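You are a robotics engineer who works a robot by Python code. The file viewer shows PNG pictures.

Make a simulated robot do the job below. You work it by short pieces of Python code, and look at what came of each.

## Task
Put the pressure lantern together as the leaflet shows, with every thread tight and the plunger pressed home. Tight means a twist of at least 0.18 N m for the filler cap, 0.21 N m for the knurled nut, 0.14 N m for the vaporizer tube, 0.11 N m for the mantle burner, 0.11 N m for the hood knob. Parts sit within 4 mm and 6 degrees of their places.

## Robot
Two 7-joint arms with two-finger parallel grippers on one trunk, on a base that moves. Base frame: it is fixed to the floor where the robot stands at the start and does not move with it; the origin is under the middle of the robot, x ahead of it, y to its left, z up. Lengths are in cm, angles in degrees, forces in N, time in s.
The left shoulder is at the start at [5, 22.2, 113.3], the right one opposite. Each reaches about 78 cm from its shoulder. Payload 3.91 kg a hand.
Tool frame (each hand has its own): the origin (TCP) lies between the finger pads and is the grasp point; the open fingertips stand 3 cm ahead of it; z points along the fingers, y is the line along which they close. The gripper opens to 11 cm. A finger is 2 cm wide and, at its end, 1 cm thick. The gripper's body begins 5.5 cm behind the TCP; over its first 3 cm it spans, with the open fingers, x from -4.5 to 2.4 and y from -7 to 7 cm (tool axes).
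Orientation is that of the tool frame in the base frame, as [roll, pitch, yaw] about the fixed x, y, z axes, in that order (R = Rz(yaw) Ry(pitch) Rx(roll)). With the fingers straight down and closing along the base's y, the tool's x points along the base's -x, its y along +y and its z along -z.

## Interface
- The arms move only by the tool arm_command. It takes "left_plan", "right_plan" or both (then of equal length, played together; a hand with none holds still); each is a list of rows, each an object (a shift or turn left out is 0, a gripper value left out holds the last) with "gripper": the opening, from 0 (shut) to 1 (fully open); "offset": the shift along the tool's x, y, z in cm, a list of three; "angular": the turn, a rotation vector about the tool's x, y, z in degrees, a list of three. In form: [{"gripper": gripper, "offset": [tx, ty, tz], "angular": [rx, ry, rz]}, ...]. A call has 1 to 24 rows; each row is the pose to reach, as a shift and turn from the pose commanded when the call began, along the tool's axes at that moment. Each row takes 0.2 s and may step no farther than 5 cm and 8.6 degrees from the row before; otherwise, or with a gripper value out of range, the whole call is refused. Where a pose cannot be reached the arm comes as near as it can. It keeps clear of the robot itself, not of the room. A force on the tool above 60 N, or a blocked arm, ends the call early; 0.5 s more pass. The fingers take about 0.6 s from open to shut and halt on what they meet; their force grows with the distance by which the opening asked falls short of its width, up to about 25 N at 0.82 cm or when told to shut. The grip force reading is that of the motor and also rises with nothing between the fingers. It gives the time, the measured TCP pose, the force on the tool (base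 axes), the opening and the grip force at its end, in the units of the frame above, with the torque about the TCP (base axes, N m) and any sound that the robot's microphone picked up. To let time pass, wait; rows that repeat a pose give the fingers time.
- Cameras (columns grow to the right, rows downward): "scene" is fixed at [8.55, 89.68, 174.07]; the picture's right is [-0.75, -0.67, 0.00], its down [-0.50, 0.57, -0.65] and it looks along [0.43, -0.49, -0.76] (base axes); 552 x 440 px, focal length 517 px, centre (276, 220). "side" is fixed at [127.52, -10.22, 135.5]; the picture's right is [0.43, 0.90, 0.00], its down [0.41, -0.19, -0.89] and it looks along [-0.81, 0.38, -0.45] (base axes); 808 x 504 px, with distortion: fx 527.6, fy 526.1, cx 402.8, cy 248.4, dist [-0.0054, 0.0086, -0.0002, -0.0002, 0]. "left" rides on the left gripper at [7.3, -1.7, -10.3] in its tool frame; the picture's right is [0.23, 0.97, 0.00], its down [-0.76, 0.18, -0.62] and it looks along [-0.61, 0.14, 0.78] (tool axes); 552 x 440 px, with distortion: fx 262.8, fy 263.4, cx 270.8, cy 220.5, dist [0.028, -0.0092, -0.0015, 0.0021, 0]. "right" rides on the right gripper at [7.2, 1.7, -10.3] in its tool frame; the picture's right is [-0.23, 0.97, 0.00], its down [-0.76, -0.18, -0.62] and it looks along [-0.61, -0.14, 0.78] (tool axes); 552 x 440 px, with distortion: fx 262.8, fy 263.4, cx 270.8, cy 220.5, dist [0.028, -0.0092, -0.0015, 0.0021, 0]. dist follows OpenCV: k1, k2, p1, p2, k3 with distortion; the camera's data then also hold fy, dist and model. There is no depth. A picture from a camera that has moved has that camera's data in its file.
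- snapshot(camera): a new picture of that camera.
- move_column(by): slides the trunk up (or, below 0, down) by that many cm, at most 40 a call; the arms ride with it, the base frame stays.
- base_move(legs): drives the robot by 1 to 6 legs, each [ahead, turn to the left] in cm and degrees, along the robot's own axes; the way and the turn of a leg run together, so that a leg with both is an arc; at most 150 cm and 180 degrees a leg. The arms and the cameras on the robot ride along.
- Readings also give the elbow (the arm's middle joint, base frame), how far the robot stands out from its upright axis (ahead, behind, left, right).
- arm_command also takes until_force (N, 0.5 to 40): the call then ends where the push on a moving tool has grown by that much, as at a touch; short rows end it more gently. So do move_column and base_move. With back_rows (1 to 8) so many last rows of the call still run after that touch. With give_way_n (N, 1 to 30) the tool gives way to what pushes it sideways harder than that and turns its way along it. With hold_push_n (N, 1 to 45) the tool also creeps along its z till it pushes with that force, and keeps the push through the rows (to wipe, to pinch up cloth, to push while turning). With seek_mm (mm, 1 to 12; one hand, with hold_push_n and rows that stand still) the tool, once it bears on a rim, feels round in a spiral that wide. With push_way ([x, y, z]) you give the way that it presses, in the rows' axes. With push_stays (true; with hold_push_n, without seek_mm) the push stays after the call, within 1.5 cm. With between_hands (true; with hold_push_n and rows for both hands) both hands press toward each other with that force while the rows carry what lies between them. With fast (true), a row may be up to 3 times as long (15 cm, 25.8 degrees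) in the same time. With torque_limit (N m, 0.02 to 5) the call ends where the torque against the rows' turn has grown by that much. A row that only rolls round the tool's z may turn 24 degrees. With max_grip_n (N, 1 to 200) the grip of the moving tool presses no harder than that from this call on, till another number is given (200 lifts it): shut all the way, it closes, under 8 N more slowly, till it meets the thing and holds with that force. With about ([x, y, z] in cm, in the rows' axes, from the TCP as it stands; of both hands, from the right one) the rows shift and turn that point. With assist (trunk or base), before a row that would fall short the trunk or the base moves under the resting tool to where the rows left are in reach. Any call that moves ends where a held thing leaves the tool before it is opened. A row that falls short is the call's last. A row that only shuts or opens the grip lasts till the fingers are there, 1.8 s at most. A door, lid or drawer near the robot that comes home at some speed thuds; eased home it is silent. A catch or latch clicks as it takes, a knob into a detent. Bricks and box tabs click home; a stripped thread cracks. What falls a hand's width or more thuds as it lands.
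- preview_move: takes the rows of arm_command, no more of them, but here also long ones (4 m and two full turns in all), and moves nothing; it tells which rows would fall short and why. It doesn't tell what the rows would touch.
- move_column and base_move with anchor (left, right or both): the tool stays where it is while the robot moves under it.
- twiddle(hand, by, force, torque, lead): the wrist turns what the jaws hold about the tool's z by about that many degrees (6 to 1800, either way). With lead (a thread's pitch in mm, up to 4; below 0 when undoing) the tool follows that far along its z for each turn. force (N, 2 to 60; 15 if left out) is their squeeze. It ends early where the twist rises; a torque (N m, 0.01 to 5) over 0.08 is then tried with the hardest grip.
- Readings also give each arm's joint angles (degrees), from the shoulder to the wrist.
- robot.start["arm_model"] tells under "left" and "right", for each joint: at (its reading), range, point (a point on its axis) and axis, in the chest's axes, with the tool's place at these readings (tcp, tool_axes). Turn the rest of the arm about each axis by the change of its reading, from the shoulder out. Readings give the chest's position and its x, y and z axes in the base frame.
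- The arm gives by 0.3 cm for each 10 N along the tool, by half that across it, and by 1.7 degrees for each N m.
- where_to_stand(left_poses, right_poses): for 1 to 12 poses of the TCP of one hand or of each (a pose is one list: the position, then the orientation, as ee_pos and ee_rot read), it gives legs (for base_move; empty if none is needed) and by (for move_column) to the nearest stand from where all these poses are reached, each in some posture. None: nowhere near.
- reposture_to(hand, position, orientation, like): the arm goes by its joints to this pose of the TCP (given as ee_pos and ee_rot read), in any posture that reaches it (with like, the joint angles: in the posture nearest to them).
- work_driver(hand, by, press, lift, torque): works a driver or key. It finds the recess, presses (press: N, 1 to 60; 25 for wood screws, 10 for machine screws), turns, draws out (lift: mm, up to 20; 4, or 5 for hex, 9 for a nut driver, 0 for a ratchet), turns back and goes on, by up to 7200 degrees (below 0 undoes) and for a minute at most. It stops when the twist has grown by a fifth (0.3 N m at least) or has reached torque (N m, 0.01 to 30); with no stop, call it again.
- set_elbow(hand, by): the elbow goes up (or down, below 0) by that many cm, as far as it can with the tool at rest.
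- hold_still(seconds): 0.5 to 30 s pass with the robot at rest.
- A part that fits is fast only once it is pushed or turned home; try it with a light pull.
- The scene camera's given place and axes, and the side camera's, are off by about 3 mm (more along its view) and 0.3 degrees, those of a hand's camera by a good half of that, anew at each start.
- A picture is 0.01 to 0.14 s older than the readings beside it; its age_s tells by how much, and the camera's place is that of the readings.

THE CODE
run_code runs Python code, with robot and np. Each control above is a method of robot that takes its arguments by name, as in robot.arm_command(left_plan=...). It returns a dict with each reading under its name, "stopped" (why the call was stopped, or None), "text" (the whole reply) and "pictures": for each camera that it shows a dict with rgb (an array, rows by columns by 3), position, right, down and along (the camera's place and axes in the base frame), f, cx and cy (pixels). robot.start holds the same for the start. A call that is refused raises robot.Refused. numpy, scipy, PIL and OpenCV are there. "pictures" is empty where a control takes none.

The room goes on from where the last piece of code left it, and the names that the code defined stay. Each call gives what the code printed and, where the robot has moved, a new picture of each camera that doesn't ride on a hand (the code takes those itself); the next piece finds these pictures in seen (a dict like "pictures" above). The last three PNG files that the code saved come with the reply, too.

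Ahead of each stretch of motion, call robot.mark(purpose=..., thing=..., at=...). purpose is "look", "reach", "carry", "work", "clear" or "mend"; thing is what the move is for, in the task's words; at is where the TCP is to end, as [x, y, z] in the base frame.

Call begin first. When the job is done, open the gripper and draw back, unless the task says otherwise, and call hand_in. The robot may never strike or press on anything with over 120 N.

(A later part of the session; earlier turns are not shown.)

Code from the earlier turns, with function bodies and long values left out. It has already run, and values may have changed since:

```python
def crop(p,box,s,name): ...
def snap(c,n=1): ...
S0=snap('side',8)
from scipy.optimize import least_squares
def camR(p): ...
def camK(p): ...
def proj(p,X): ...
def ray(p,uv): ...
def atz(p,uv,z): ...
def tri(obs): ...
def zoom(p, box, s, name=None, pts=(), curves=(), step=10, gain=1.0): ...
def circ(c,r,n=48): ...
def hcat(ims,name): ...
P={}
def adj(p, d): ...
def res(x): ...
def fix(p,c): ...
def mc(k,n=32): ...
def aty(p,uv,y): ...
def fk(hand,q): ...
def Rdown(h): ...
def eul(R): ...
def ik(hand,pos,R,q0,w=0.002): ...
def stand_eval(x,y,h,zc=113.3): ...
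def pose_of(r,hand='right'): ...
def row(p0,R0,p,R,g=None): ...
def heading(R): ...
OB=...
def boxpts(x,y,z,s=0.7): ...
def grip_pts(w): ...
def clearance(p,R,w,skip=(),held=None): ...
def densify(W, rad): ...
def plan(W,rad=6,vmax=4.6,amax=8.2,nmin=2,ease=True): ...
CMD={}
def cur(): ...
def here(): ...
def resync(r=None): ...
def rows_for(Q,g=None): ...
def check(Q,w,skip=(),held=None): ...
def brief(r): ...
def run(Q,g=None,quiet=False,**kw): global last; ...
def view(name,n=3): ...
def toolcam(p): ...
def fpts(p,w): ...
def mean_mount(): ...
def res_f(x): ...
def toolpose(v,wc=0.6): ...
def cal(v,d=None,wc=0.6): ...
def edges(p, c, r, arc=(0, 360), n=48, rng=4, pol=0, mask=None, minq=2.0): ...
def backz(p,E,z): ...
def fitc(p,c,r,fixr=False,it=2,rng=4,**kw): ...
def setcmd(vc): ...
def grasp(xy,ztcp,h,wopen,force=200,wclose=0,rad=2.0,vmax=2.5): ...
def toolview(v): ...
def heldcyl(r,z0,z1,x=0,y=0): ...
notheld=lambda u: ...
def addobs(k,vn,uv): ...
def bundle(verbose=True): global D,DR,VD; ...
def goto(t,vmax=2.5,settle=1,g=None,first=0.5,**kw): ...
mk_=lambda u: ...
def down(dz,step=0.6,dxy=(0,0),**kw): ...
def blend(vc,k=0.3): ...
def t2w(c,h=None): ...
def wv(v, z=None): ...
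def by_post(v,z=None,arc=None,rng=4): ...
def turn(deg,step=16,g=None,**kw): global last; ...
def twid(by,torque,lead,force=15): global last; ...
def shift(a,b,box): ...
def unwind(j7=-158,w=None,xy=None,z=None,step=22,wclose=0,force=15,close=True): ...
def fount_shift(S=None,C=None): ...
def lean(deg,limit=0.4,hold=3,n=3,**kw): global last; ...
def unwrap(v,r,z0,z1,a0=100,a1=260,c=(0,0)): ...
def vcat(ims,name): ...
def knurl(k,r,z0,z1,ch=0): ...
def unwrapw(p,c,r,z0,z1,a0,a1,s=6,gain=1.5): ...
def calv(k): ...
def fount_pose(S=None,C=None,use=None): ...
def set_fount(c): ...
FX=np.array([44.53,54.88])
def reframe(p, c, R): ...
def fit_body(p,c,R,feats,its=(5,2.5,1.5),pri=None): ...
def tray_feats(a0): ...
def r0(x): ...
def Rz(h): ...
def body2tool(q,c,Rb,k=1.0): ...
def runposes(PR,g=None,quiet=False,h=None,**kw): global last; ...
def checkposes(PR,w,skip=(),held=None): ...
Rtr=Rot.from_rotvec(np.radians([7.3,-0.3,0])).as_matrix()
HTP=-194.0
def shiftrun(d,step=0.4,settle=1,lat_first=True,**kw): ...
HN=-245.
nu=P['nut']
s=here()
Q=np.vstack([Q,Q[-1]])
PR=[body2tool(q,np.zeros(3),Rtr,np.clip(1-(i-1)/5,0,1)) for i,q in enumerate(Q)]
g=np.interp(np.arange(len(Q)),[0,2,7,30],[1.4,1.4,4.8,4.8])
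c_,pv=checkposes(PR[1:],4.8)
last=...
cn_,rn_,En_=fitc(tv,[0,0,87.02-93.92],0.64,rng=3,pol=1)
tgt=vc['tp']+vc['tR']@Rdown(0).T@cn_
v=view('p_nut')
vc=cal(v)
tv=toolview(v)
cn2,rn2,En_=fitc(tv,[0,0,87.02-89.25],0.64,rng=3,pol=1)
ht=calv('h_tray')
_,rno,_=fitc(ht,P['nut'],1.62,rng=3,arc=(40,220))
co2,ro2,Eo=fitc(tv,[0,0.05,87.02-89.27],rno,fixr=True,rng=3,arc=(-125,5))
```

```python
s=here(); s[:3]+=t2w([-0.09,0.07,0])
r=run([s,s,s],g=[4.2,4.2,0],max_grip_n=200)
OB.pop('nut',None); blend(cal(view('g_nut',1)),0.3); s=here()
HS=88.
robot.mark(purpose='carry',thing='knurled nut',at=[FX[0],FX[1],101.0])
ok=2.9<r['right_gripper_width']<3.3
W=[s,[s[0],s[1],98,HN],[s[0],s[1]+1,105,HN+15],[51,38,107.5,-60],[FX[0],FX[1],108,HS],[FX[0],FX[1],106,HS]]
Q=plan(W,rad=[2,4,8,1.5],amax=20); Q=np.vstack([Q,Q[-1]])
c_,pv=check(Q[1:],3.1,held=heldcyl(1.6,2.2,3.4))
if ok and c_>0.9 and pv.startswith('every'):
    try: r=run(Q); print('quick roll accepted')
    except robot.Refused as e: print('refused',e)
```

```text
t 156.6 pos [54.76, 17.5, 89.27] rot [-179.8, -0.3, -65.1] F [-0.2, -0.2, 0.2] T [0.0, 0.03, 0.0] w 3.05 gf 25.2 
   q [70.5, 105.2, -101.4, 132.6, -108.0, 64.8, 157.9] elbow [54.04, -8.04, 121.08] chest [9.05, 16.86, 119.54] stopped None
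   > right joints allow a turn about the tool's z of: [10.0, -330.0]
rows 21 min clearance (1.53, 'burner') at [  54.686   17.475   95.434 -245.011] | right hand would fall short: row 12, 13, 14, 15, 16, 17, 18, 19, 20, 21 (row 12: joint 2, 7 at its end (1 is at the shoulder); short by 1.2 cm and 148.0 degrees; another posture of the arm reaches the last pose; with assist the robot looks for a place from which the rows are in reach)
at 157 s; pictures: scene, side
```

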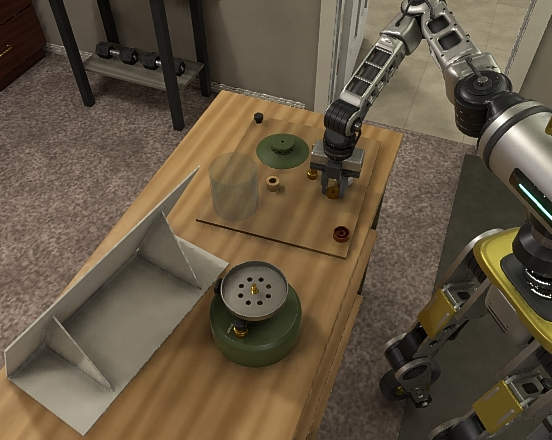

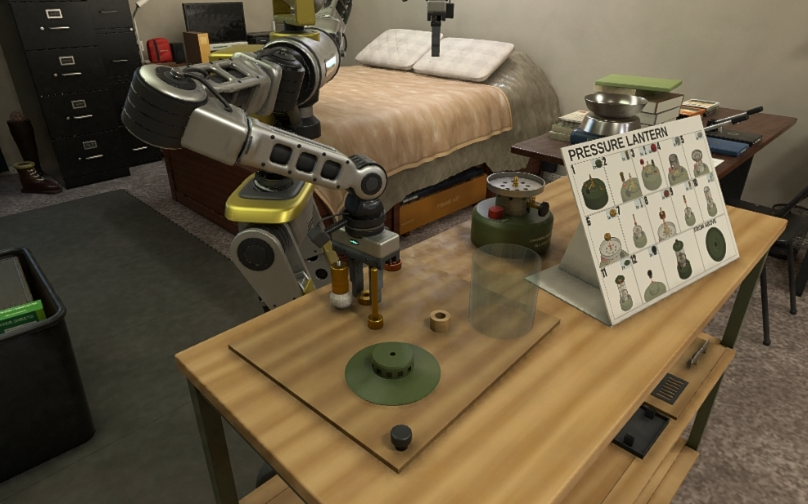

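```python
def rows_roll(Q,g=None):
    out=[]
    for i,q in enumerate(Q):
        d={'offset':[float(x) for x in CMD['R'].T@(q[:3]-CMD['p'])],'angular':[0,0,float(CMD['h']-q[3])]}
        if g is not None: d['gripper']=float((g[i] if hasattr(g,'__len__') else g)/11.)
        out.append(d)
    return out
def runroll(Q,g=None,quiet=False,**kw):
    global last
    Q=np.atleast_2d(Q); assert len(Q)<=24
    q0=last['right_joint angles'][6]
    r=robot.arm_command(right_plan=rows_roll(Q,g),**kw); last=r
    if r['stopped'] or 'hold_push_n' in kw or 'give_way_n' in kw:
        CMD['h']=CMD['h']-(r['right_joint angles'][6]-q0); resync(r)
    else: CMD.update(p=Q[-1,:3].copy(),R=CMD['R']@Rz(CMD['h']-Q[-1,3]),h=Q[-1,3])
    if not quiet: brief(r)
    return r
pv=robot.preview_move(right_plan=rows_roll(Q))['text']; print(len(Q),pv)
if pv.startswith('every'):
    try:
        r=runroll(Q); print('quick roll accepted')
        v=view('h_nut2'); vc=cal(v); tv=toolview(v); print(vc['tp'],eul(vc['tR']),CMD['p'])
        zoom(vc,(190,70,350,230),7,'a.png',gain=1.3,curves=[circ([*FX,99.6],0.3,12),circ([*FX,97.62],0.675,16)])
    except robot.Refused as e: print('refused',e)
```

```text
22 every row is in reach
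refused row 4 steps farther than a row can; nothing moved
at 157 s; pictures: scene, side
```

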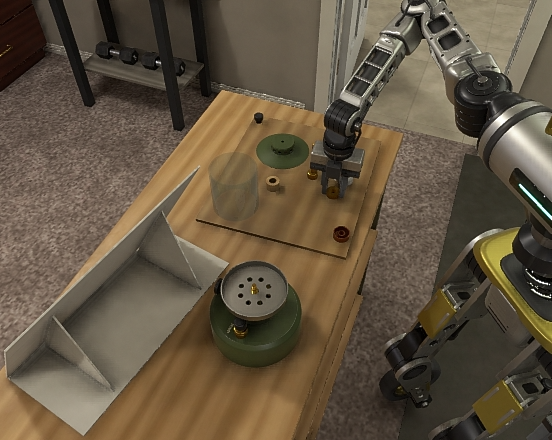

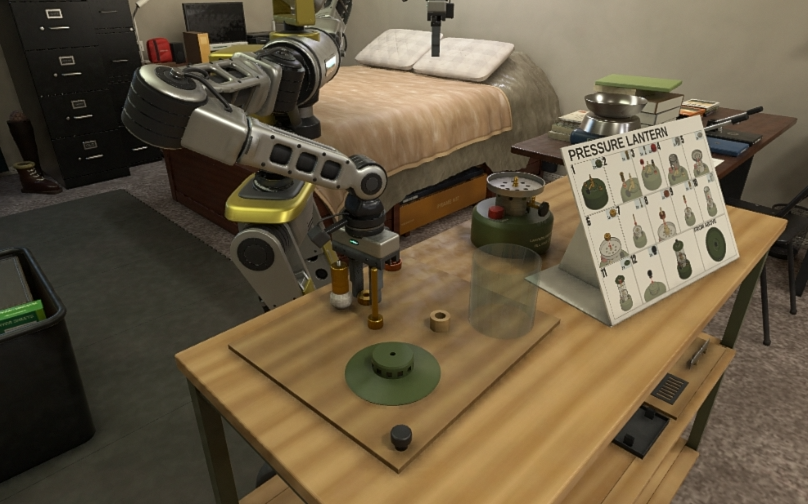

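```python
W=[s,[s[0],s[1],101,HN],[s[0],s[1]+1,106,HN+12],[51,38,107.5,-60],[FX[0],FX[1],108,HS],[FX[0],FX[1],106,HS]]
Q=plan(W,rad=[2,3,8,1.5],amax=20); Q=np.vstack([Q,Q[-1]]); print(len(Q)); print(Q[:7])
r=runroll(Q,fast=True)
v=view('h_nut2'); vc=cal(v); tv=toolview(v); print(vc['tp'],eul(vc['tR']),CMD['p'])
zoom(vc,(190,70,350,230),7,'a.png',gain=1.3,curves=[circ([*FX,99.6],0.3,12),circ([*FX,97.62],0.675,16)])
```

```text
23
[[  54.686   17.475   91.495 -245.03 ]
 [  54.686   17.475   95.276 -245.018]
 [  54.686   17.488   99.724 -244.844]
 [  54.677   18.148  104.111 -237.083]
 [  54.357   20.193  106.    -217.857]
 [  53.952   22.367  106.299 -198.517]
 [  53.54    24.549  106.467 -179.178]]
t 161.7 pos [44.44, 54.87, 106.01] rot [-179.9, -0.2, -91.7] F [-0.5, -0.3, -0.8] T [-0.01, 0.0, 0.01] w 3.05 gf 25.0 
   q [89.1, 28.6, -78.4, 82.6, -92.3, 101.2, -152.8] elbow [54.92, 28.54, 119.62] chest [9.0, 16.83, 119.69] stopped None
   > right joints allow a turn about the tool's z of: [320.0, -20.0]
[ 44.4    54.858 106.005] [-179.924   -0.159  -91.755] [ 44.53  54.88 106.  ]
at 162 s; pictures: scene, side, a.png
```

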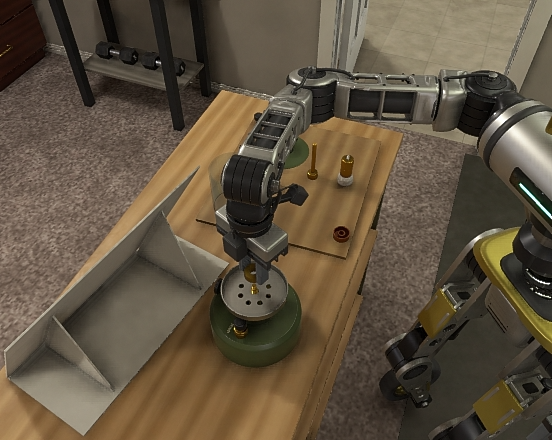

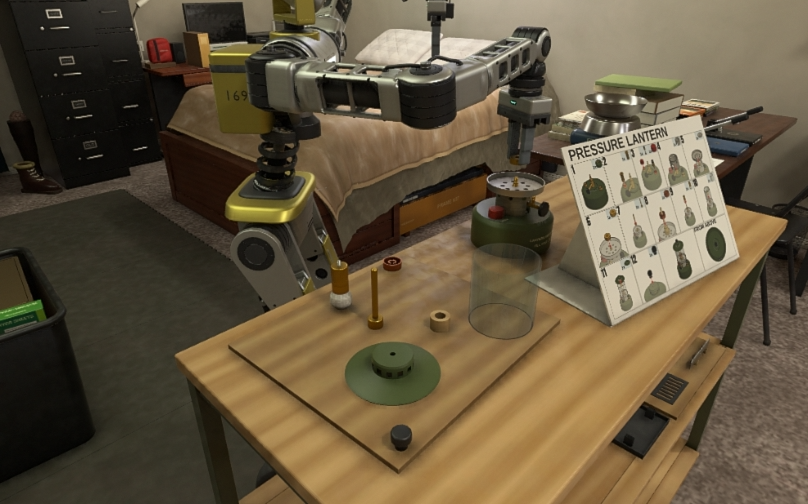

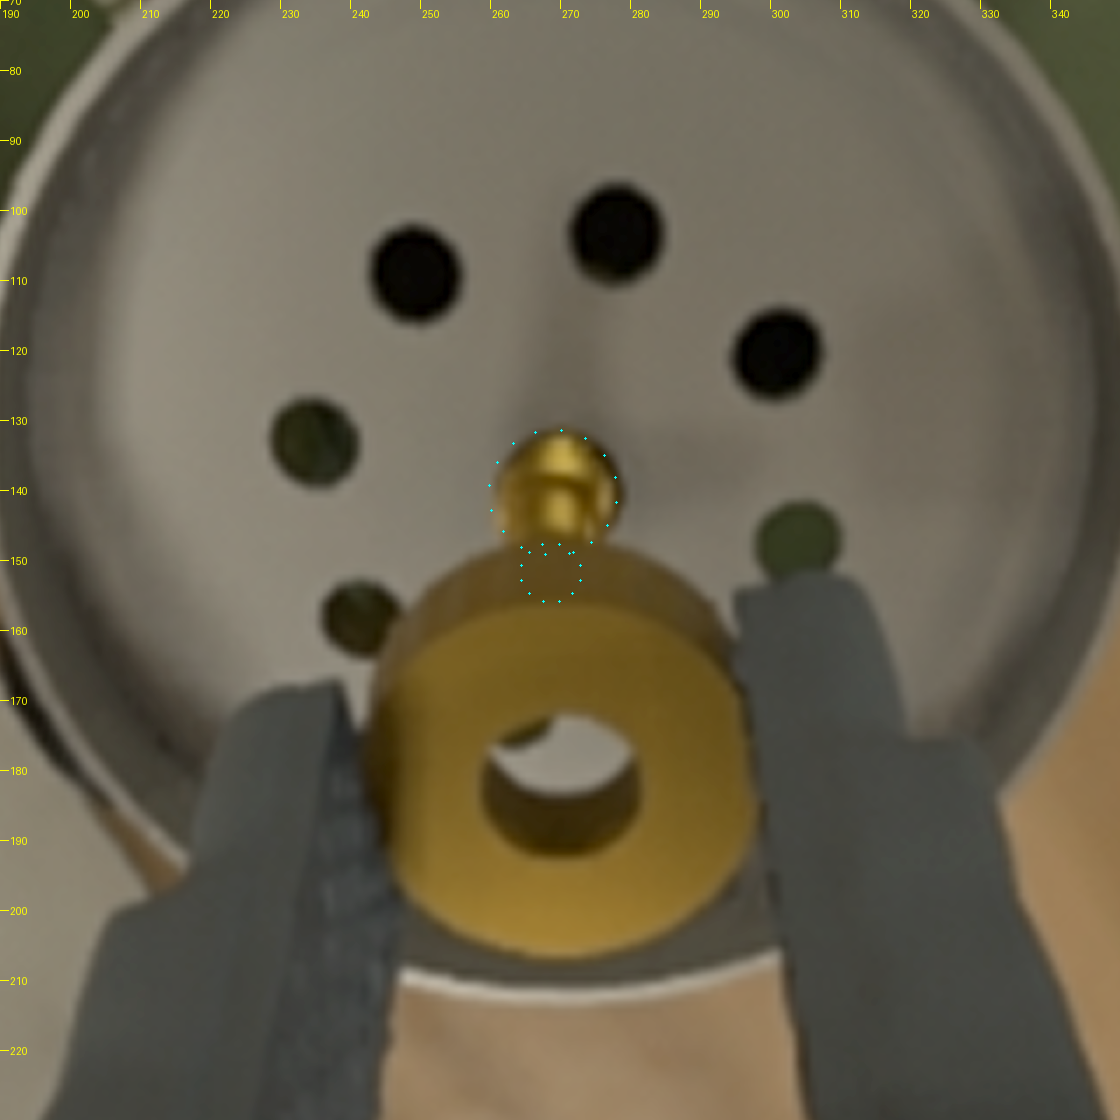

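```python
cnh,_,E1=fitc(tv,[0,0,-2.25],0.64,rng=3); cno,_,E2=fitc(tv,cnh,1.594,rng=3,arc=(-70,70),fixr=True)
def tray_by_holes(v,z=None,rng=3,a0w=17.8):
    c=wv(v,z); out=[]
    tvv=toolview(v)
    for k in range(8):
        a=np.radians(a0w+45*k); off=2.59*np.array([np.cos(a),np.sin(a),0]); X=np.array([*FX,97.62])+off
        E=edges(c,X,0.48,n=24,rng=rng,pol=1,minq=6)
        if len(E)<20: continue
        B=backz(c,E,97.62); s=least_squares(lambda x:np.hypot(B[:,0]-x[0],B[:,1]-x[1])-x[2],[X[0],X[1],.48])
        if np.std(s.fun)<0.02 and 0.42<s.x[2]<0.54: out.append((a,s.x[:2]))
    A=np.array([o[0] for o in out]); B=np.array([o[1] for o in out])
    s=least_squares(lambda x:(x[:2]+x[3]*np.stack([np.cos(A+x[2]),np.sin(A+x[2])],1)-B).ravel(),[*FX,0,2.59])
    print('holes',len(out),'tray centre',s.x[:2],'rot %.1f r %.3f'%(np.degrees(s.x[2]),s.x[3]),'rel tool',s.x[:2]-c['tp'][:2]); return s.x[:2]-c['tp'][:2]
rel=tray_by_holes(v)
cp_,_,E3=fitc(vc,[*FX,97.62],0.62,rng=2.5,pol=1,arc=(268-90,268+90)); print('post rel',cp_-vc['tp'])
S=snap('side',3); C=snap('scene',3)
hcat([zoom(fix(S0,'S'),(460,235,550,345),7,gain=1.3),zoom(fix(S,'S'),(460,235,550,345),7,gain=1.3)],'a.png')
```

```text
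centre [ 0.047  0.004 -2.25 ] r 0.637 n 48 med 0.014
centre [ 0.059 -0.011 -2.25 ] r 1.594 n 48 med 0.007
holes 4 tray centre [44.46  54.901] rot 0.3 r 2.609 rel tool [0.06  0.043]
centre [44.456 54.851 97.62 ] r 0.671 n 48 med 0.015
post rel [ 0.056 -0.007 -8.385]
at 162 s; pictures: a.png
```

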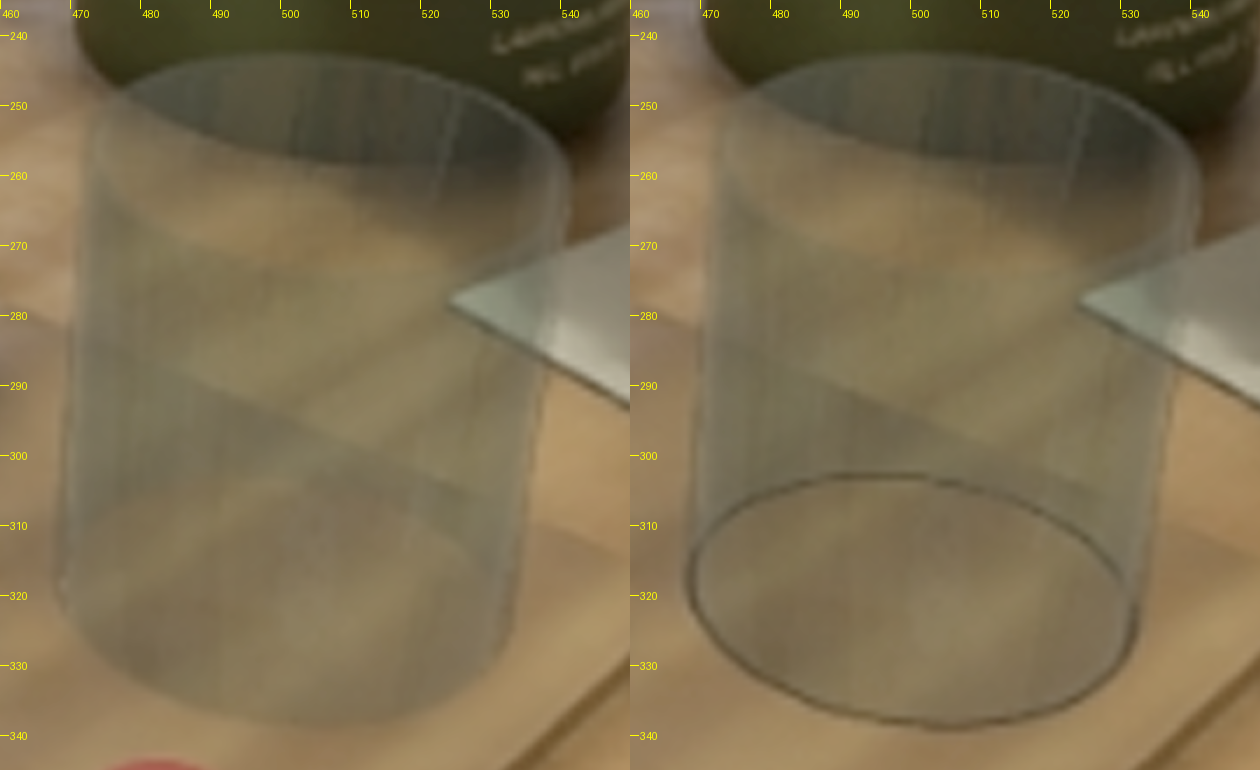

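```python
r=goto([44.52,54.83,102.2,HS],vmax=1.0,until_force=2.5)
v=view('h_nut3'); vc=cal(v); tv=toolview(v); print(vc['tp'],eul(vc['tR']),CMD['p'])
rel=tray_by_holes(v)
zoom(tv,(230,140,310,220),12,'a.png',gain=1.3,curves=[circ([0.05,0,99.6-102.2],0.3,12)])
```

```text
t 163.7 pos [44.51, 54.81, 102.2] rot [-179.9, -0.2, -91.7] F [-0.3, 0.0, -0.8] T [-0.01, 0.0, 0.0] w 3.05 gf 25.2 
   q [85.4, 29.3, -80.2, 83.4, -95.0, 97.3, -152.9] elbow [54.97, 27.93, 117.86] chest [9.0, 16.83, 119.69] stopped None
   > right joints allow a turn about the tool's z of: [330.0, -20.0]
[ 44.489  54.866 102.22 ] [-179.925   -0.151  -91.76 ] [ 44.52  54.83 102.2 ]
holes 4 tray centre [44.462 54.941] rot 0.3 r 2.621 rel tool [-0.027  0.076]
at 164 s; pictures: scene, side, a.png
```

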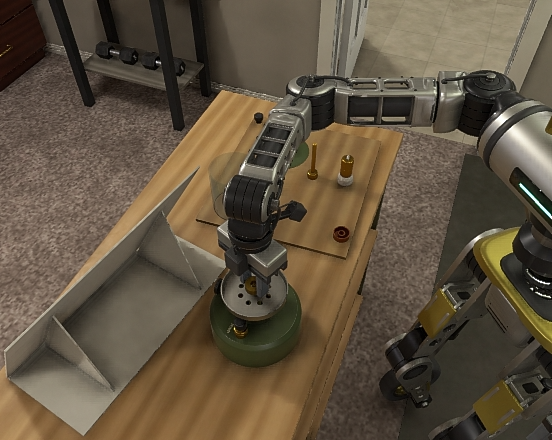

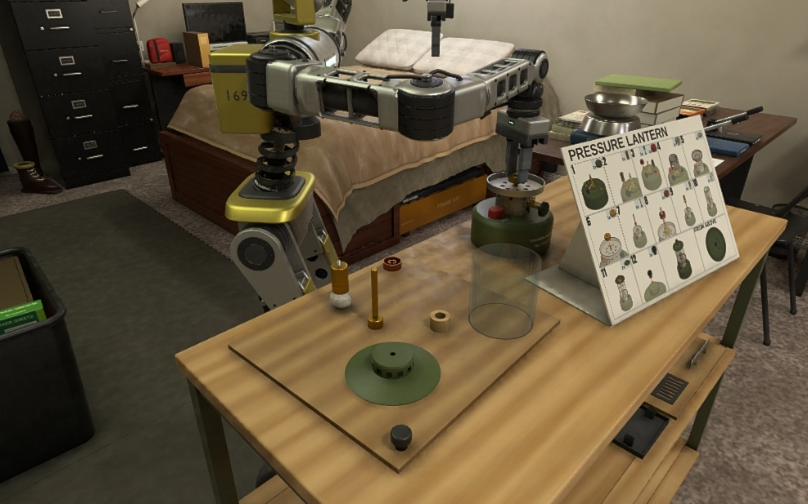

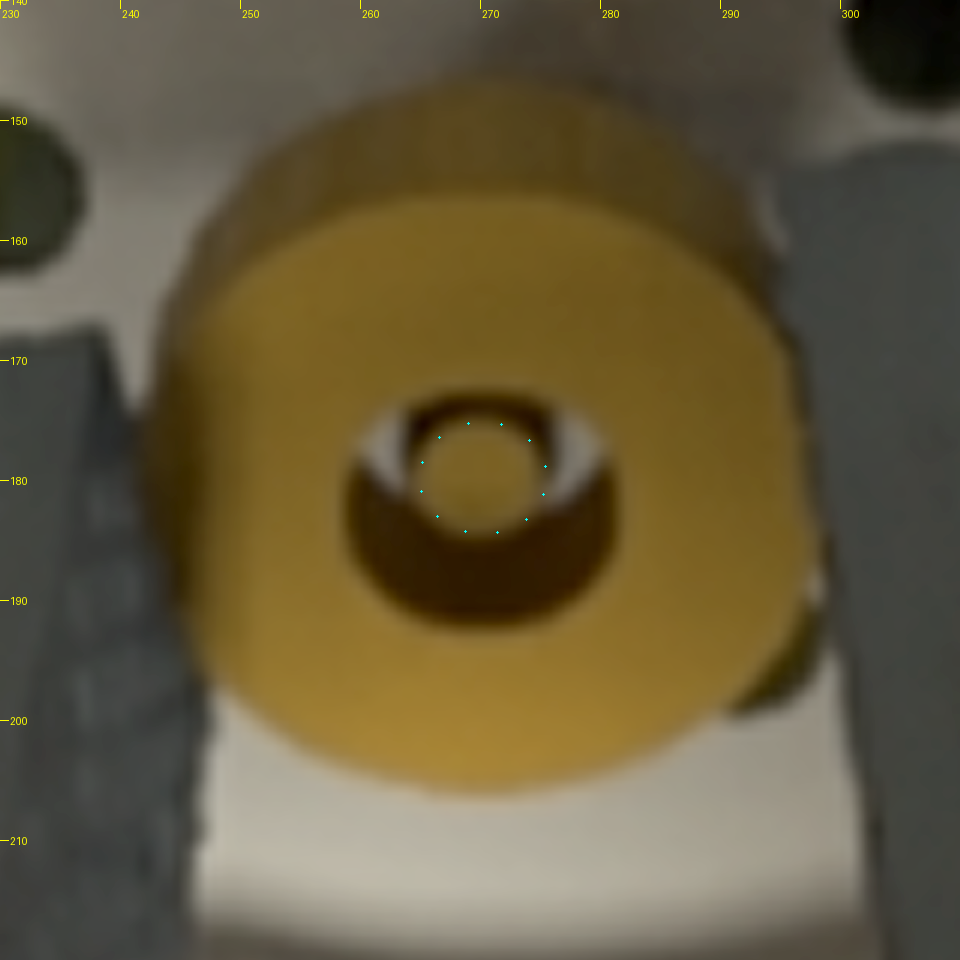

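```python
r=down(1.5,step=0.25,until_force=3)
if r['stopped']:
    z0=r['right_ee_pos'][2]
    robot.mark(purpose='work',thing='knurled nut',at=[FX[0],FX[1],101.0])
    r=turn(315,step=20,hold_push_n=3,torque_limit=0.1)
v=view('t_nut1'); tv=toolview(v); S=snap('side',3); C=snap('scene',3); print(fount_pose(S,C,use=('valveS','textS','pumptextC','rimC')))
hcat([zoom(tv,(200,100,340,230),6,gain=1.3),zoom(fix(S,'S'),(480,160,550,205),12,gain=1.3)],'a.png')
```

```text
t 164.7 pos [44.54, 54.83, 101.73] rot [-179.9, -0.2, -91.7] F [0.0, -0.2, -0.8] T [-0.01, -0.02, -0.01] w 3.05 gf 24.6 
   q [85.0, 29.4, -80.3, 83.5, -95.2, 96.9, -153.0] elbow [54.95, 28.13, 117.55] chest [8.99, 16.83, 119.68] stopped stopped in row 3 (right hand): the force on the tool changed by as much as was asked; the commanded pose now lies on the row's line, as far along as the tool got
   > right joints allow a turn about the tool's z of: [330.0, -20.0]
   > stopped in row 3 (right hand): the force on the tool changed by as much as was asked; the commanded pose now lies on the row's line, as far along as the tool got
t 168.4 pos [44.56, 54.95, 101.77] rot [-179.7, -0.1, -47.3] F [1.3, 3.1, 1.5] T [-0.01, 0.01, 0.02] w 3.05 gf 24.8 
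   q [76.3, 27.4, -67.3, 84.0, -104.6, 104.5, 161.3] elbow [54.2, 28.58, 114.0] chest [9.01, 16.85, 119.69] stopped None
   > right joints allow a turn about the tool's z of: [10.0, -330.0]
   turned 315.6
['valveS', 'textS', 'rimC'] shift [-0.31   0.079 -0.225] res [ 0.051 -0.156 -0.114 -0.109 -0.08  -0.083 -0.002]
(array([44.534, 54.94 ]), np.float64(-0.22455005867272948))
at 168 s; pictures: scene, side, a.png
```

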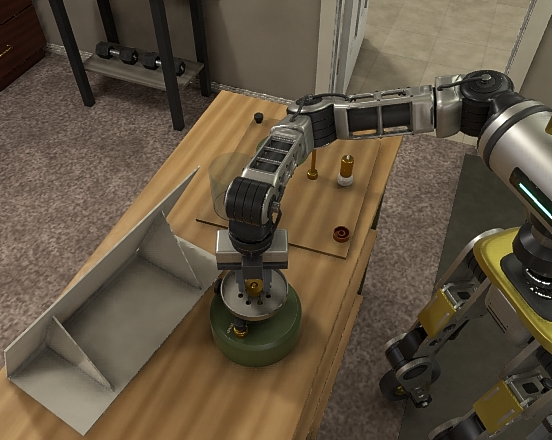

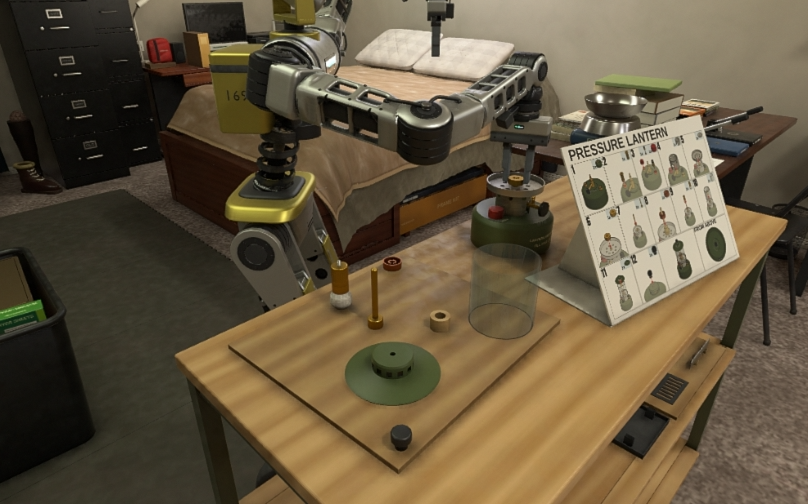

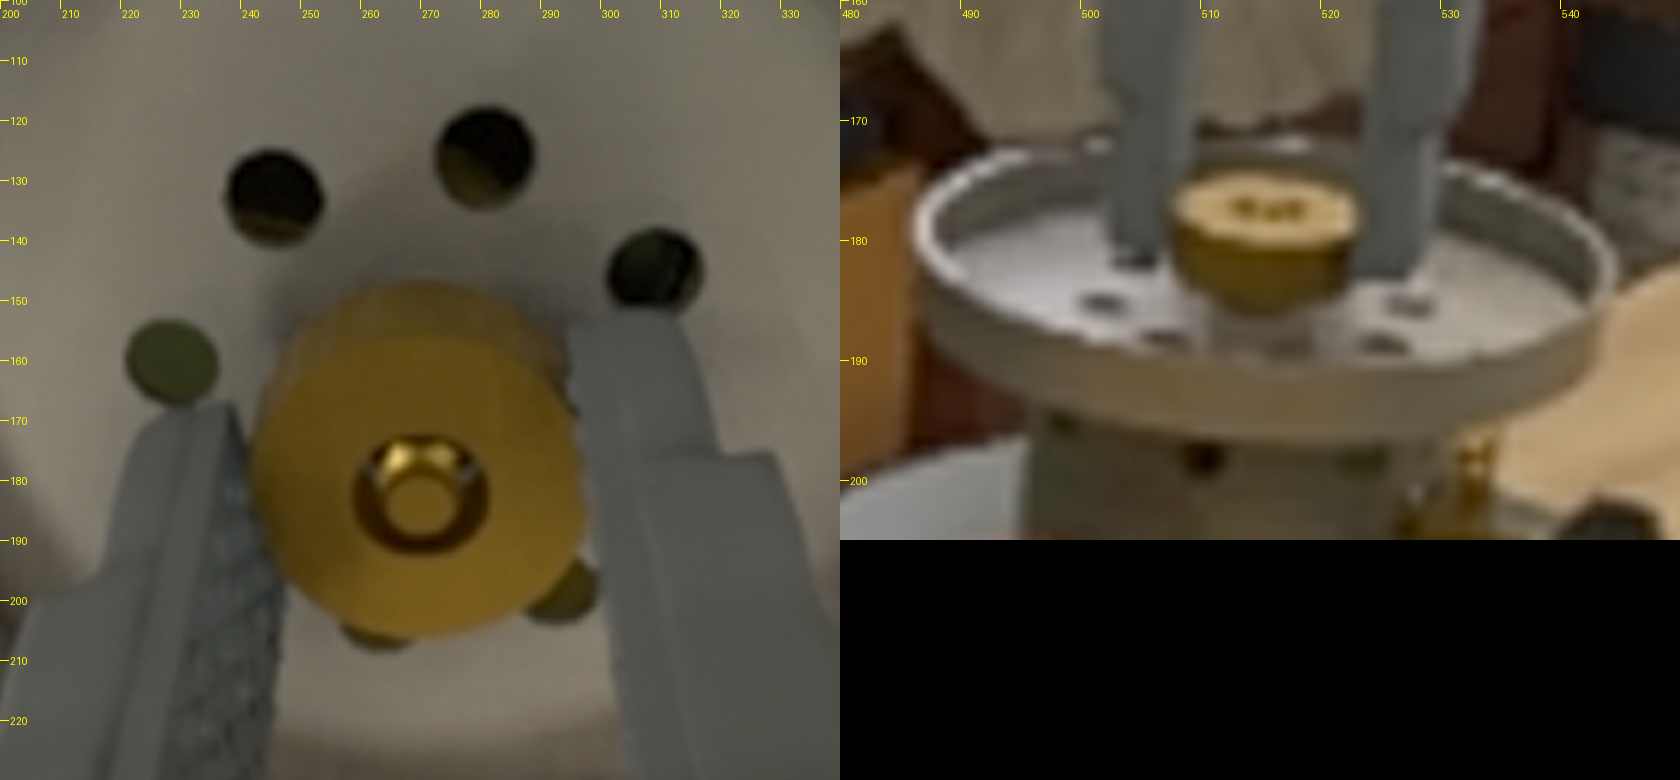

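```python
def level_rows(s,dh,step=23):
    # first row levels the tool and shifts, the others only roll
    N=int(np.ceil((dh-5)/step)); return np.array([[*s[:3],s[3]+5+(dh-5)*i/N] for i in range(N+1)])
def regrip_open(w,j7=-160,xy=None,z=None):
    global last
    s=here(); dh=last['right_joint angles'][6]-j7
    t=s.copy()
    if xy is not None: t[:2]=xy[:2]
    if z is not None: t[2]=z
    N=int(np.ceil(dh/23.)); off=[float(x) for x in CMD['R'].T@(t[:3]-CMD['p'])]
    rows=[{'gripper':w/11.},{'offset':off,'angular':[0,0,-7.]}]+[{'offset':off,'angular':[0,0,-7-(dh-7)*(i+1)/N]} for i in range(N)]
    r=robot.arm_command(right_plan=rows); last=r
    CMD.update(p=t[:3].copy(),R=CMD['R']@Rz(-dh),h=s[3]+dh); return r
def close_at(dxy,force=200,dz=0):
    s=here(); s[:3]+=t2w([dxy[0],dxy[1],0]); s[2]+=dz
    return run([s,s],g=[last['right_gripper_width']-0.35,0],max_grip_n=force,quiet=True)
def nut_rel(v,ztop):
    tv=toolview(v); c,_,_=fitc(tv,[0,0,ztop-cal(v)['tp'][2]],1.594,rng=4,arc=(-85,85),fixr=True); return c
r=regrip_open(4.0,xy=[44.53,54.9]); brief(r)
v=view('p_nut2'); vc=cal(v); blend(vc,0.5); c=nut_rel(v,99.47); tv=toolview(v)
ct,_,_=fitc(tv,[c[0],c[1],99.6-vc['tp'][2]],0.31,rng=2,fixr=True,pol=-1,arc=(-100,100))
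zoom(tv,(220,130,320,220),8,'a.png',gain=1.3)
```

```text
t 172.7 pos [44.42, 54.83, 101.6] rot [-179.8, -0.1, -85.4] F [0.3, -0.2, 0.6] T [-0.01, -0.01, 0.01] w 4.03 gf 0.1 
   q [85.1, 29.6, -81.0, 84.1, -95.1, 96.2, -158.9] elbow [54.99, 27.98, 117.75] chest [8.99, 16.83, 119.69] stopped None
   > right joints allow a turn about the tool's z of: [330.0, -10.0]
centre [ 0.121 -0.145 -2.119] r 1.594 n 48 med 0.011
centre [ 0.123 -0.157 -1.989] r 0.310 n 48 med 0.006
at 173 s; pictures: scene, side, a.png
```

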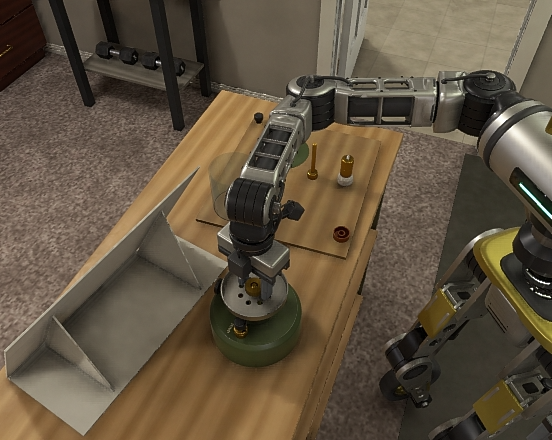

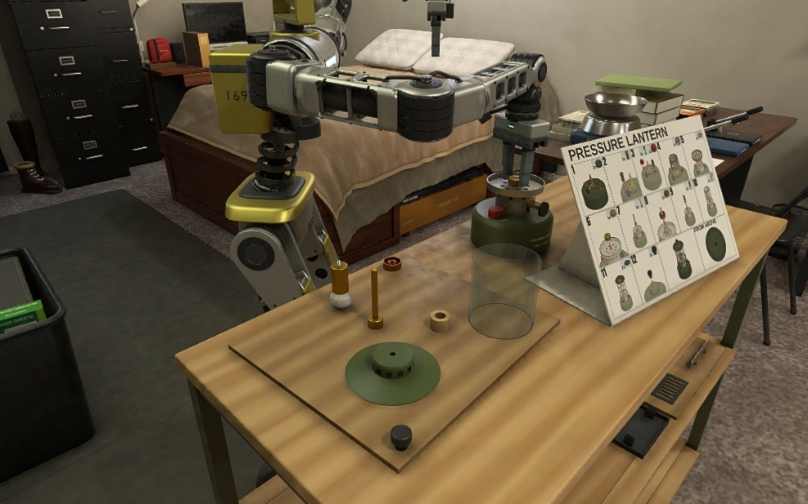

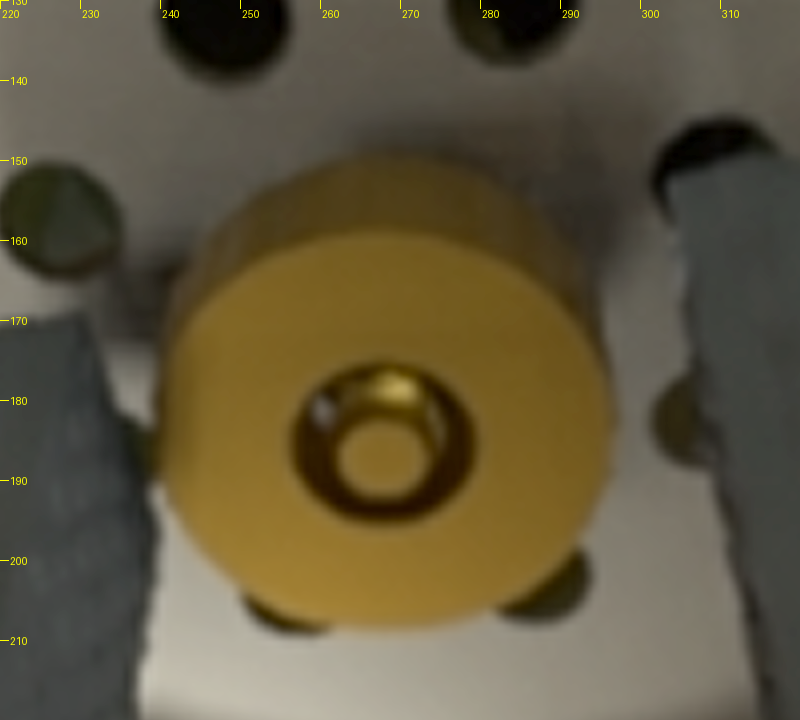

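```python
r=close_at([0.11,-0.13]); brief(r)
r=turn(322,step=20,hold_push_n=4,torque_limit=0.1)
v=view('t_nut2'); tv=toolview(v); S=snap('side',3); C=snap('scene',3); print(fount_pose(S,C,use=('valveS','textS','pumptextC','rimC')))
hcat([zoom(tv,(200,100,340,230),6,gain=1.3),zoom(fix(S,'S'),(480,160,550,205),12,gain=1.3)],'a.png')
```

```text
t 173.4 pos [44.51, 54.96, 101.53] rot [179.8, -0.4, -85.5] F [-0.6, -1.5, -0.3] T [-0.04, -0.04, 0.04] w 3.06 gf 25.0 
   q [85.1, 29.4, -80.9, 83.3, -94.7, 96.3, -159.4] elbow [54.93, 28.07, 117.89] chest [8.98, 16.81, 119.69] stopped None
   > right joints allow a turn about the tool's z of: [330.0, -10.0]
t 177.3 pos [44.57, 54.79, 101.49] rot [-179.9, 0.3, -47.5] F [-0.3, -1.2, 2.9] T [-0.07, 0.04, 0.0] w 3.04 gf 24.9 
   q [76.2, 27.7, -67.8, 83.8, -104.1, 103.6, 161.3] elbow [54.2, 28.38, 114.28] chest [8.97, 16.8, 119.69] stopped None
   > right joints allow a turn about the tool's z of: [10.0, -330.0]
   turned 321.8
['valveS', 'textS', 'rimC'] shift [-0.338  0.078 -0.159] res [ 0.083 -0.154 -0.146 -0.103 -0.064 -0.082 -0.002]
(array([44.506, 54.938]), np.float64(-0.15904295350204237))
at 177 s; pictures: scene, side, a.png
```

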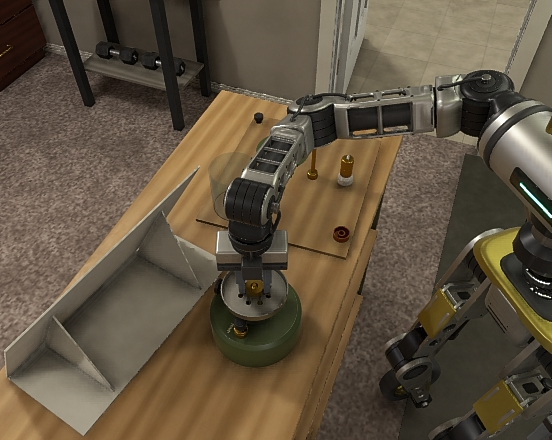

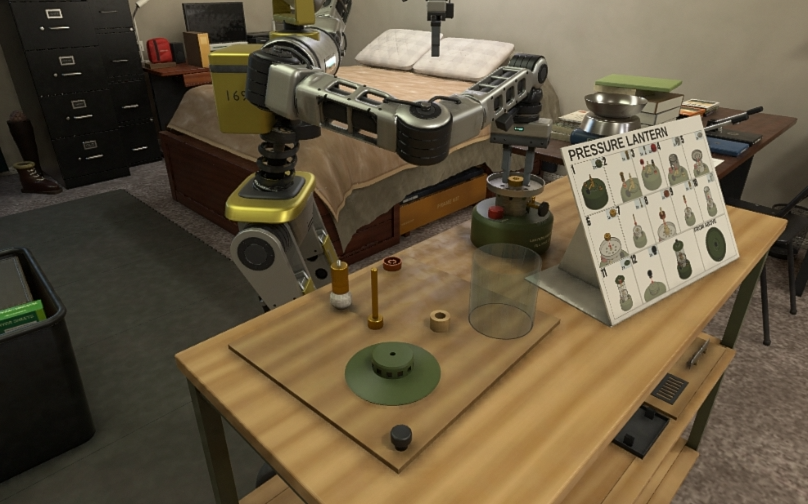

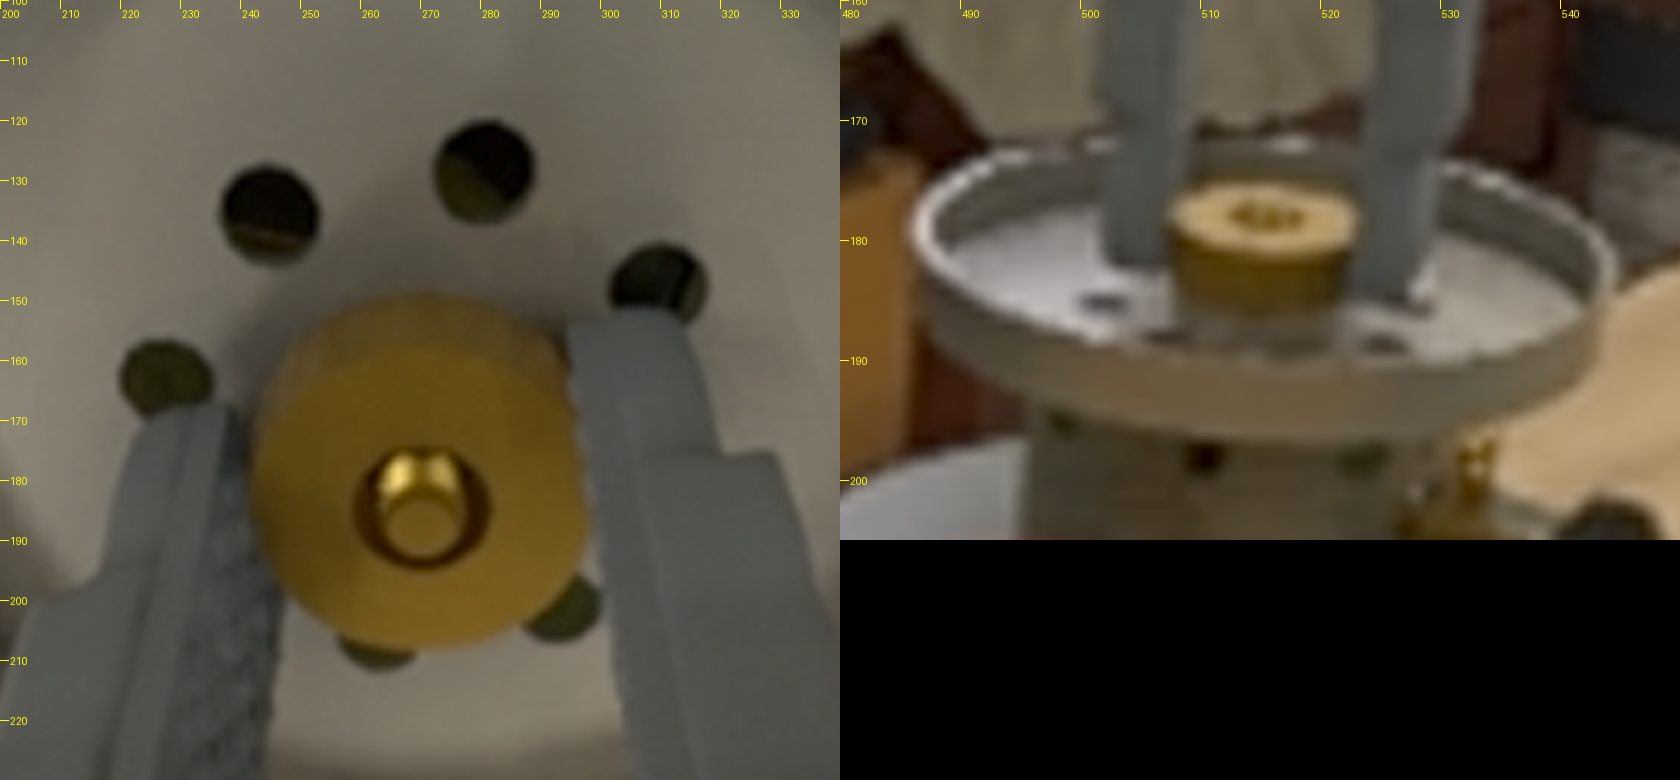

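```python
def nut_state(v,ztop):
    # nut top height from the parallax between the post's tip and the nut's outline
    tv=toolview(v); zt=cal(v)['tp'][2]
    import io,contextlib
    with contextlib.redirect_stdout(io.StringIO()):
        c,_,_=fitc(tv,[0,0,ztop-zt],1.594,rng=4,arc=(-85,85),fixr=True)
        ct,_,_=fitc(tv,[c[0],c[1],99.6-zt],0.31,rng=2,fixr=True,pol=-1,arc=(-110,110))
    k=(c[0]-tv['position'][0])/(tv['position'][2]-c[2])
    dz=(c[0]-ct[0])/k
    print('nut rel',c,'tip rel',ct,'nut top %.2f'%(ztop+dz)); return ct,ztop+dz
ztop=99.3; ct,zt_=nut_state(v,ztop); ztop=zt_ if abs(zt_-ztop)<0.15 else ztop
for k in range(3):
    r=regrip_open(4.0,xy=[44.6,54.93],z=ztop+2.36)
    v=view('p_nut%d'%(3+k),2); vc=cal(v); blend(vc,0.5); ct,zt_=nut_state(v,ztop); print(vc['tp'])
    if np.hypot(*ct[:2])>0.35: print('off centre'); break
    r=close_at(0.85*ct[:2])
    r=turn(322,step=20,hold_push_n=3,torque_limit=0.1)
    v=view('t_nut%d'%(3+k),2); ct,zt_=nut_state(v,ztop-0.14); ztop=zt_ if abs(zt_-ztop+0.14)<0.15 else ztop-0.14
    if r['stopped']: break
tv=toolview(v); S=snap('side',3); C=snap('scene',3); print(fount_pose(S,C,use=('valveS','textS','pumptextC','rimC')))
hcat([zoom(tv,(200,100,340,230),6,gain=1.3),zoom(fix(S,'S'),(480,160,550,205),12,gain=1.3)],'a.png')
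```

```text
nut rel [ 0.096 -0.01  -2.105] tip rel [ 0.088 -0.001 -1.805] nut top 99.31
nut rel [-0.231  0.09  -2.033] tip rel [-0.234  0.095 -1.747] nut top 99.32
[ 44.529  55.199 101.347]
t 185.7 pos [44.63, 54.91, 101.19] rot [-180.0, 0.2, -48.4] F [-2.0, 4.3, 1.8] T [0.03, 0.07, 0.05] w 3.12 gf 24.6 
   q [76.4, 27.6, -68.3, 83.7, -103.9, 103.3, 162.3] elbow [54.19, 28.26, 113.98] chest [8.96, 16.87, 119.68] stopped None
   > right joints allow a turn about the tool's z of: [10.0, -330.0]
   turned 322.2
nut rel [-0.149 -0.008 -2.022] tip rel [-0.16   0.023 -1.595] nut top 99.19
nut rel [ 0.043 -0.003 -2.305] tip rel [ 0.026 -0.009 -1.897] nut top 99.22
[ 44.516  54.884 101.497]
t 195.0 pos [44.58, 54.82, 101.35] rot [179.9, -0.5, -48.3] F [0.3, -2.1, 3.4] T [-0.02, -0.01, 0.03] w 3.1 gf 24.7 
   q [76.5, 27.2, -68.3, 83.2, -104.2, 104.0, 162.1] elbow [54.18, 28.44, 114.34] chest [8.99, 16.79, 119.69] stopped None
   > right joints allow a turn about the tool's z of: [10.0, -330.0]
   turned 322.2
nut rel [ 0.01  -0.004 -2.25 ] tip rel [-0.008  0.018 -1.703] nut top 99.08
nut rel [-0.122  0.024 -2.27 ] tip rel [-0.13   0.023 -1.755] nut top 99.10
[ 44.533  54.947 101.355]
t 202.4 pos [44.62, 54.91, 101.12] rot [-179.8, 0.3, 106.4] F [0.0, -0.3, -0.9] T [0.01, -0.02, -0.26] w 3.03 gf 25.0 
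   q [81.5, 28.9, -76.2, 83.5, -98.4, 98.9, 8.4] elbow [54.24, 27.82, 116.22] chest [8.98, 16.84, 119.68] stopped stopped in row 11 (right hand): the torque grew by the amount asked; the commanded pose is now the measured one
   > right joints allow a turn about the tool's z of: [170.0, -180.0]
   > stopped in row 11 (right hand): the torque grew by the amount asked; the commanded pose is now the measured one
   turned 167.5
nut rel [-0.074  0.011 -2.239] tip rel [-0.137  0.016 -1.583] nut top 99.06
['valveS', 'textS', 'rimC'] shift [-0.303  0.085 -0.324] res [ 0.092 -0.151 -0.145 -0.084 -0.054 -0.076 -0.003]
(array([44.541, 54.945]), np.float64(-0.32405531181149483))
at 202 s; pictures: scene, side, a.png
```

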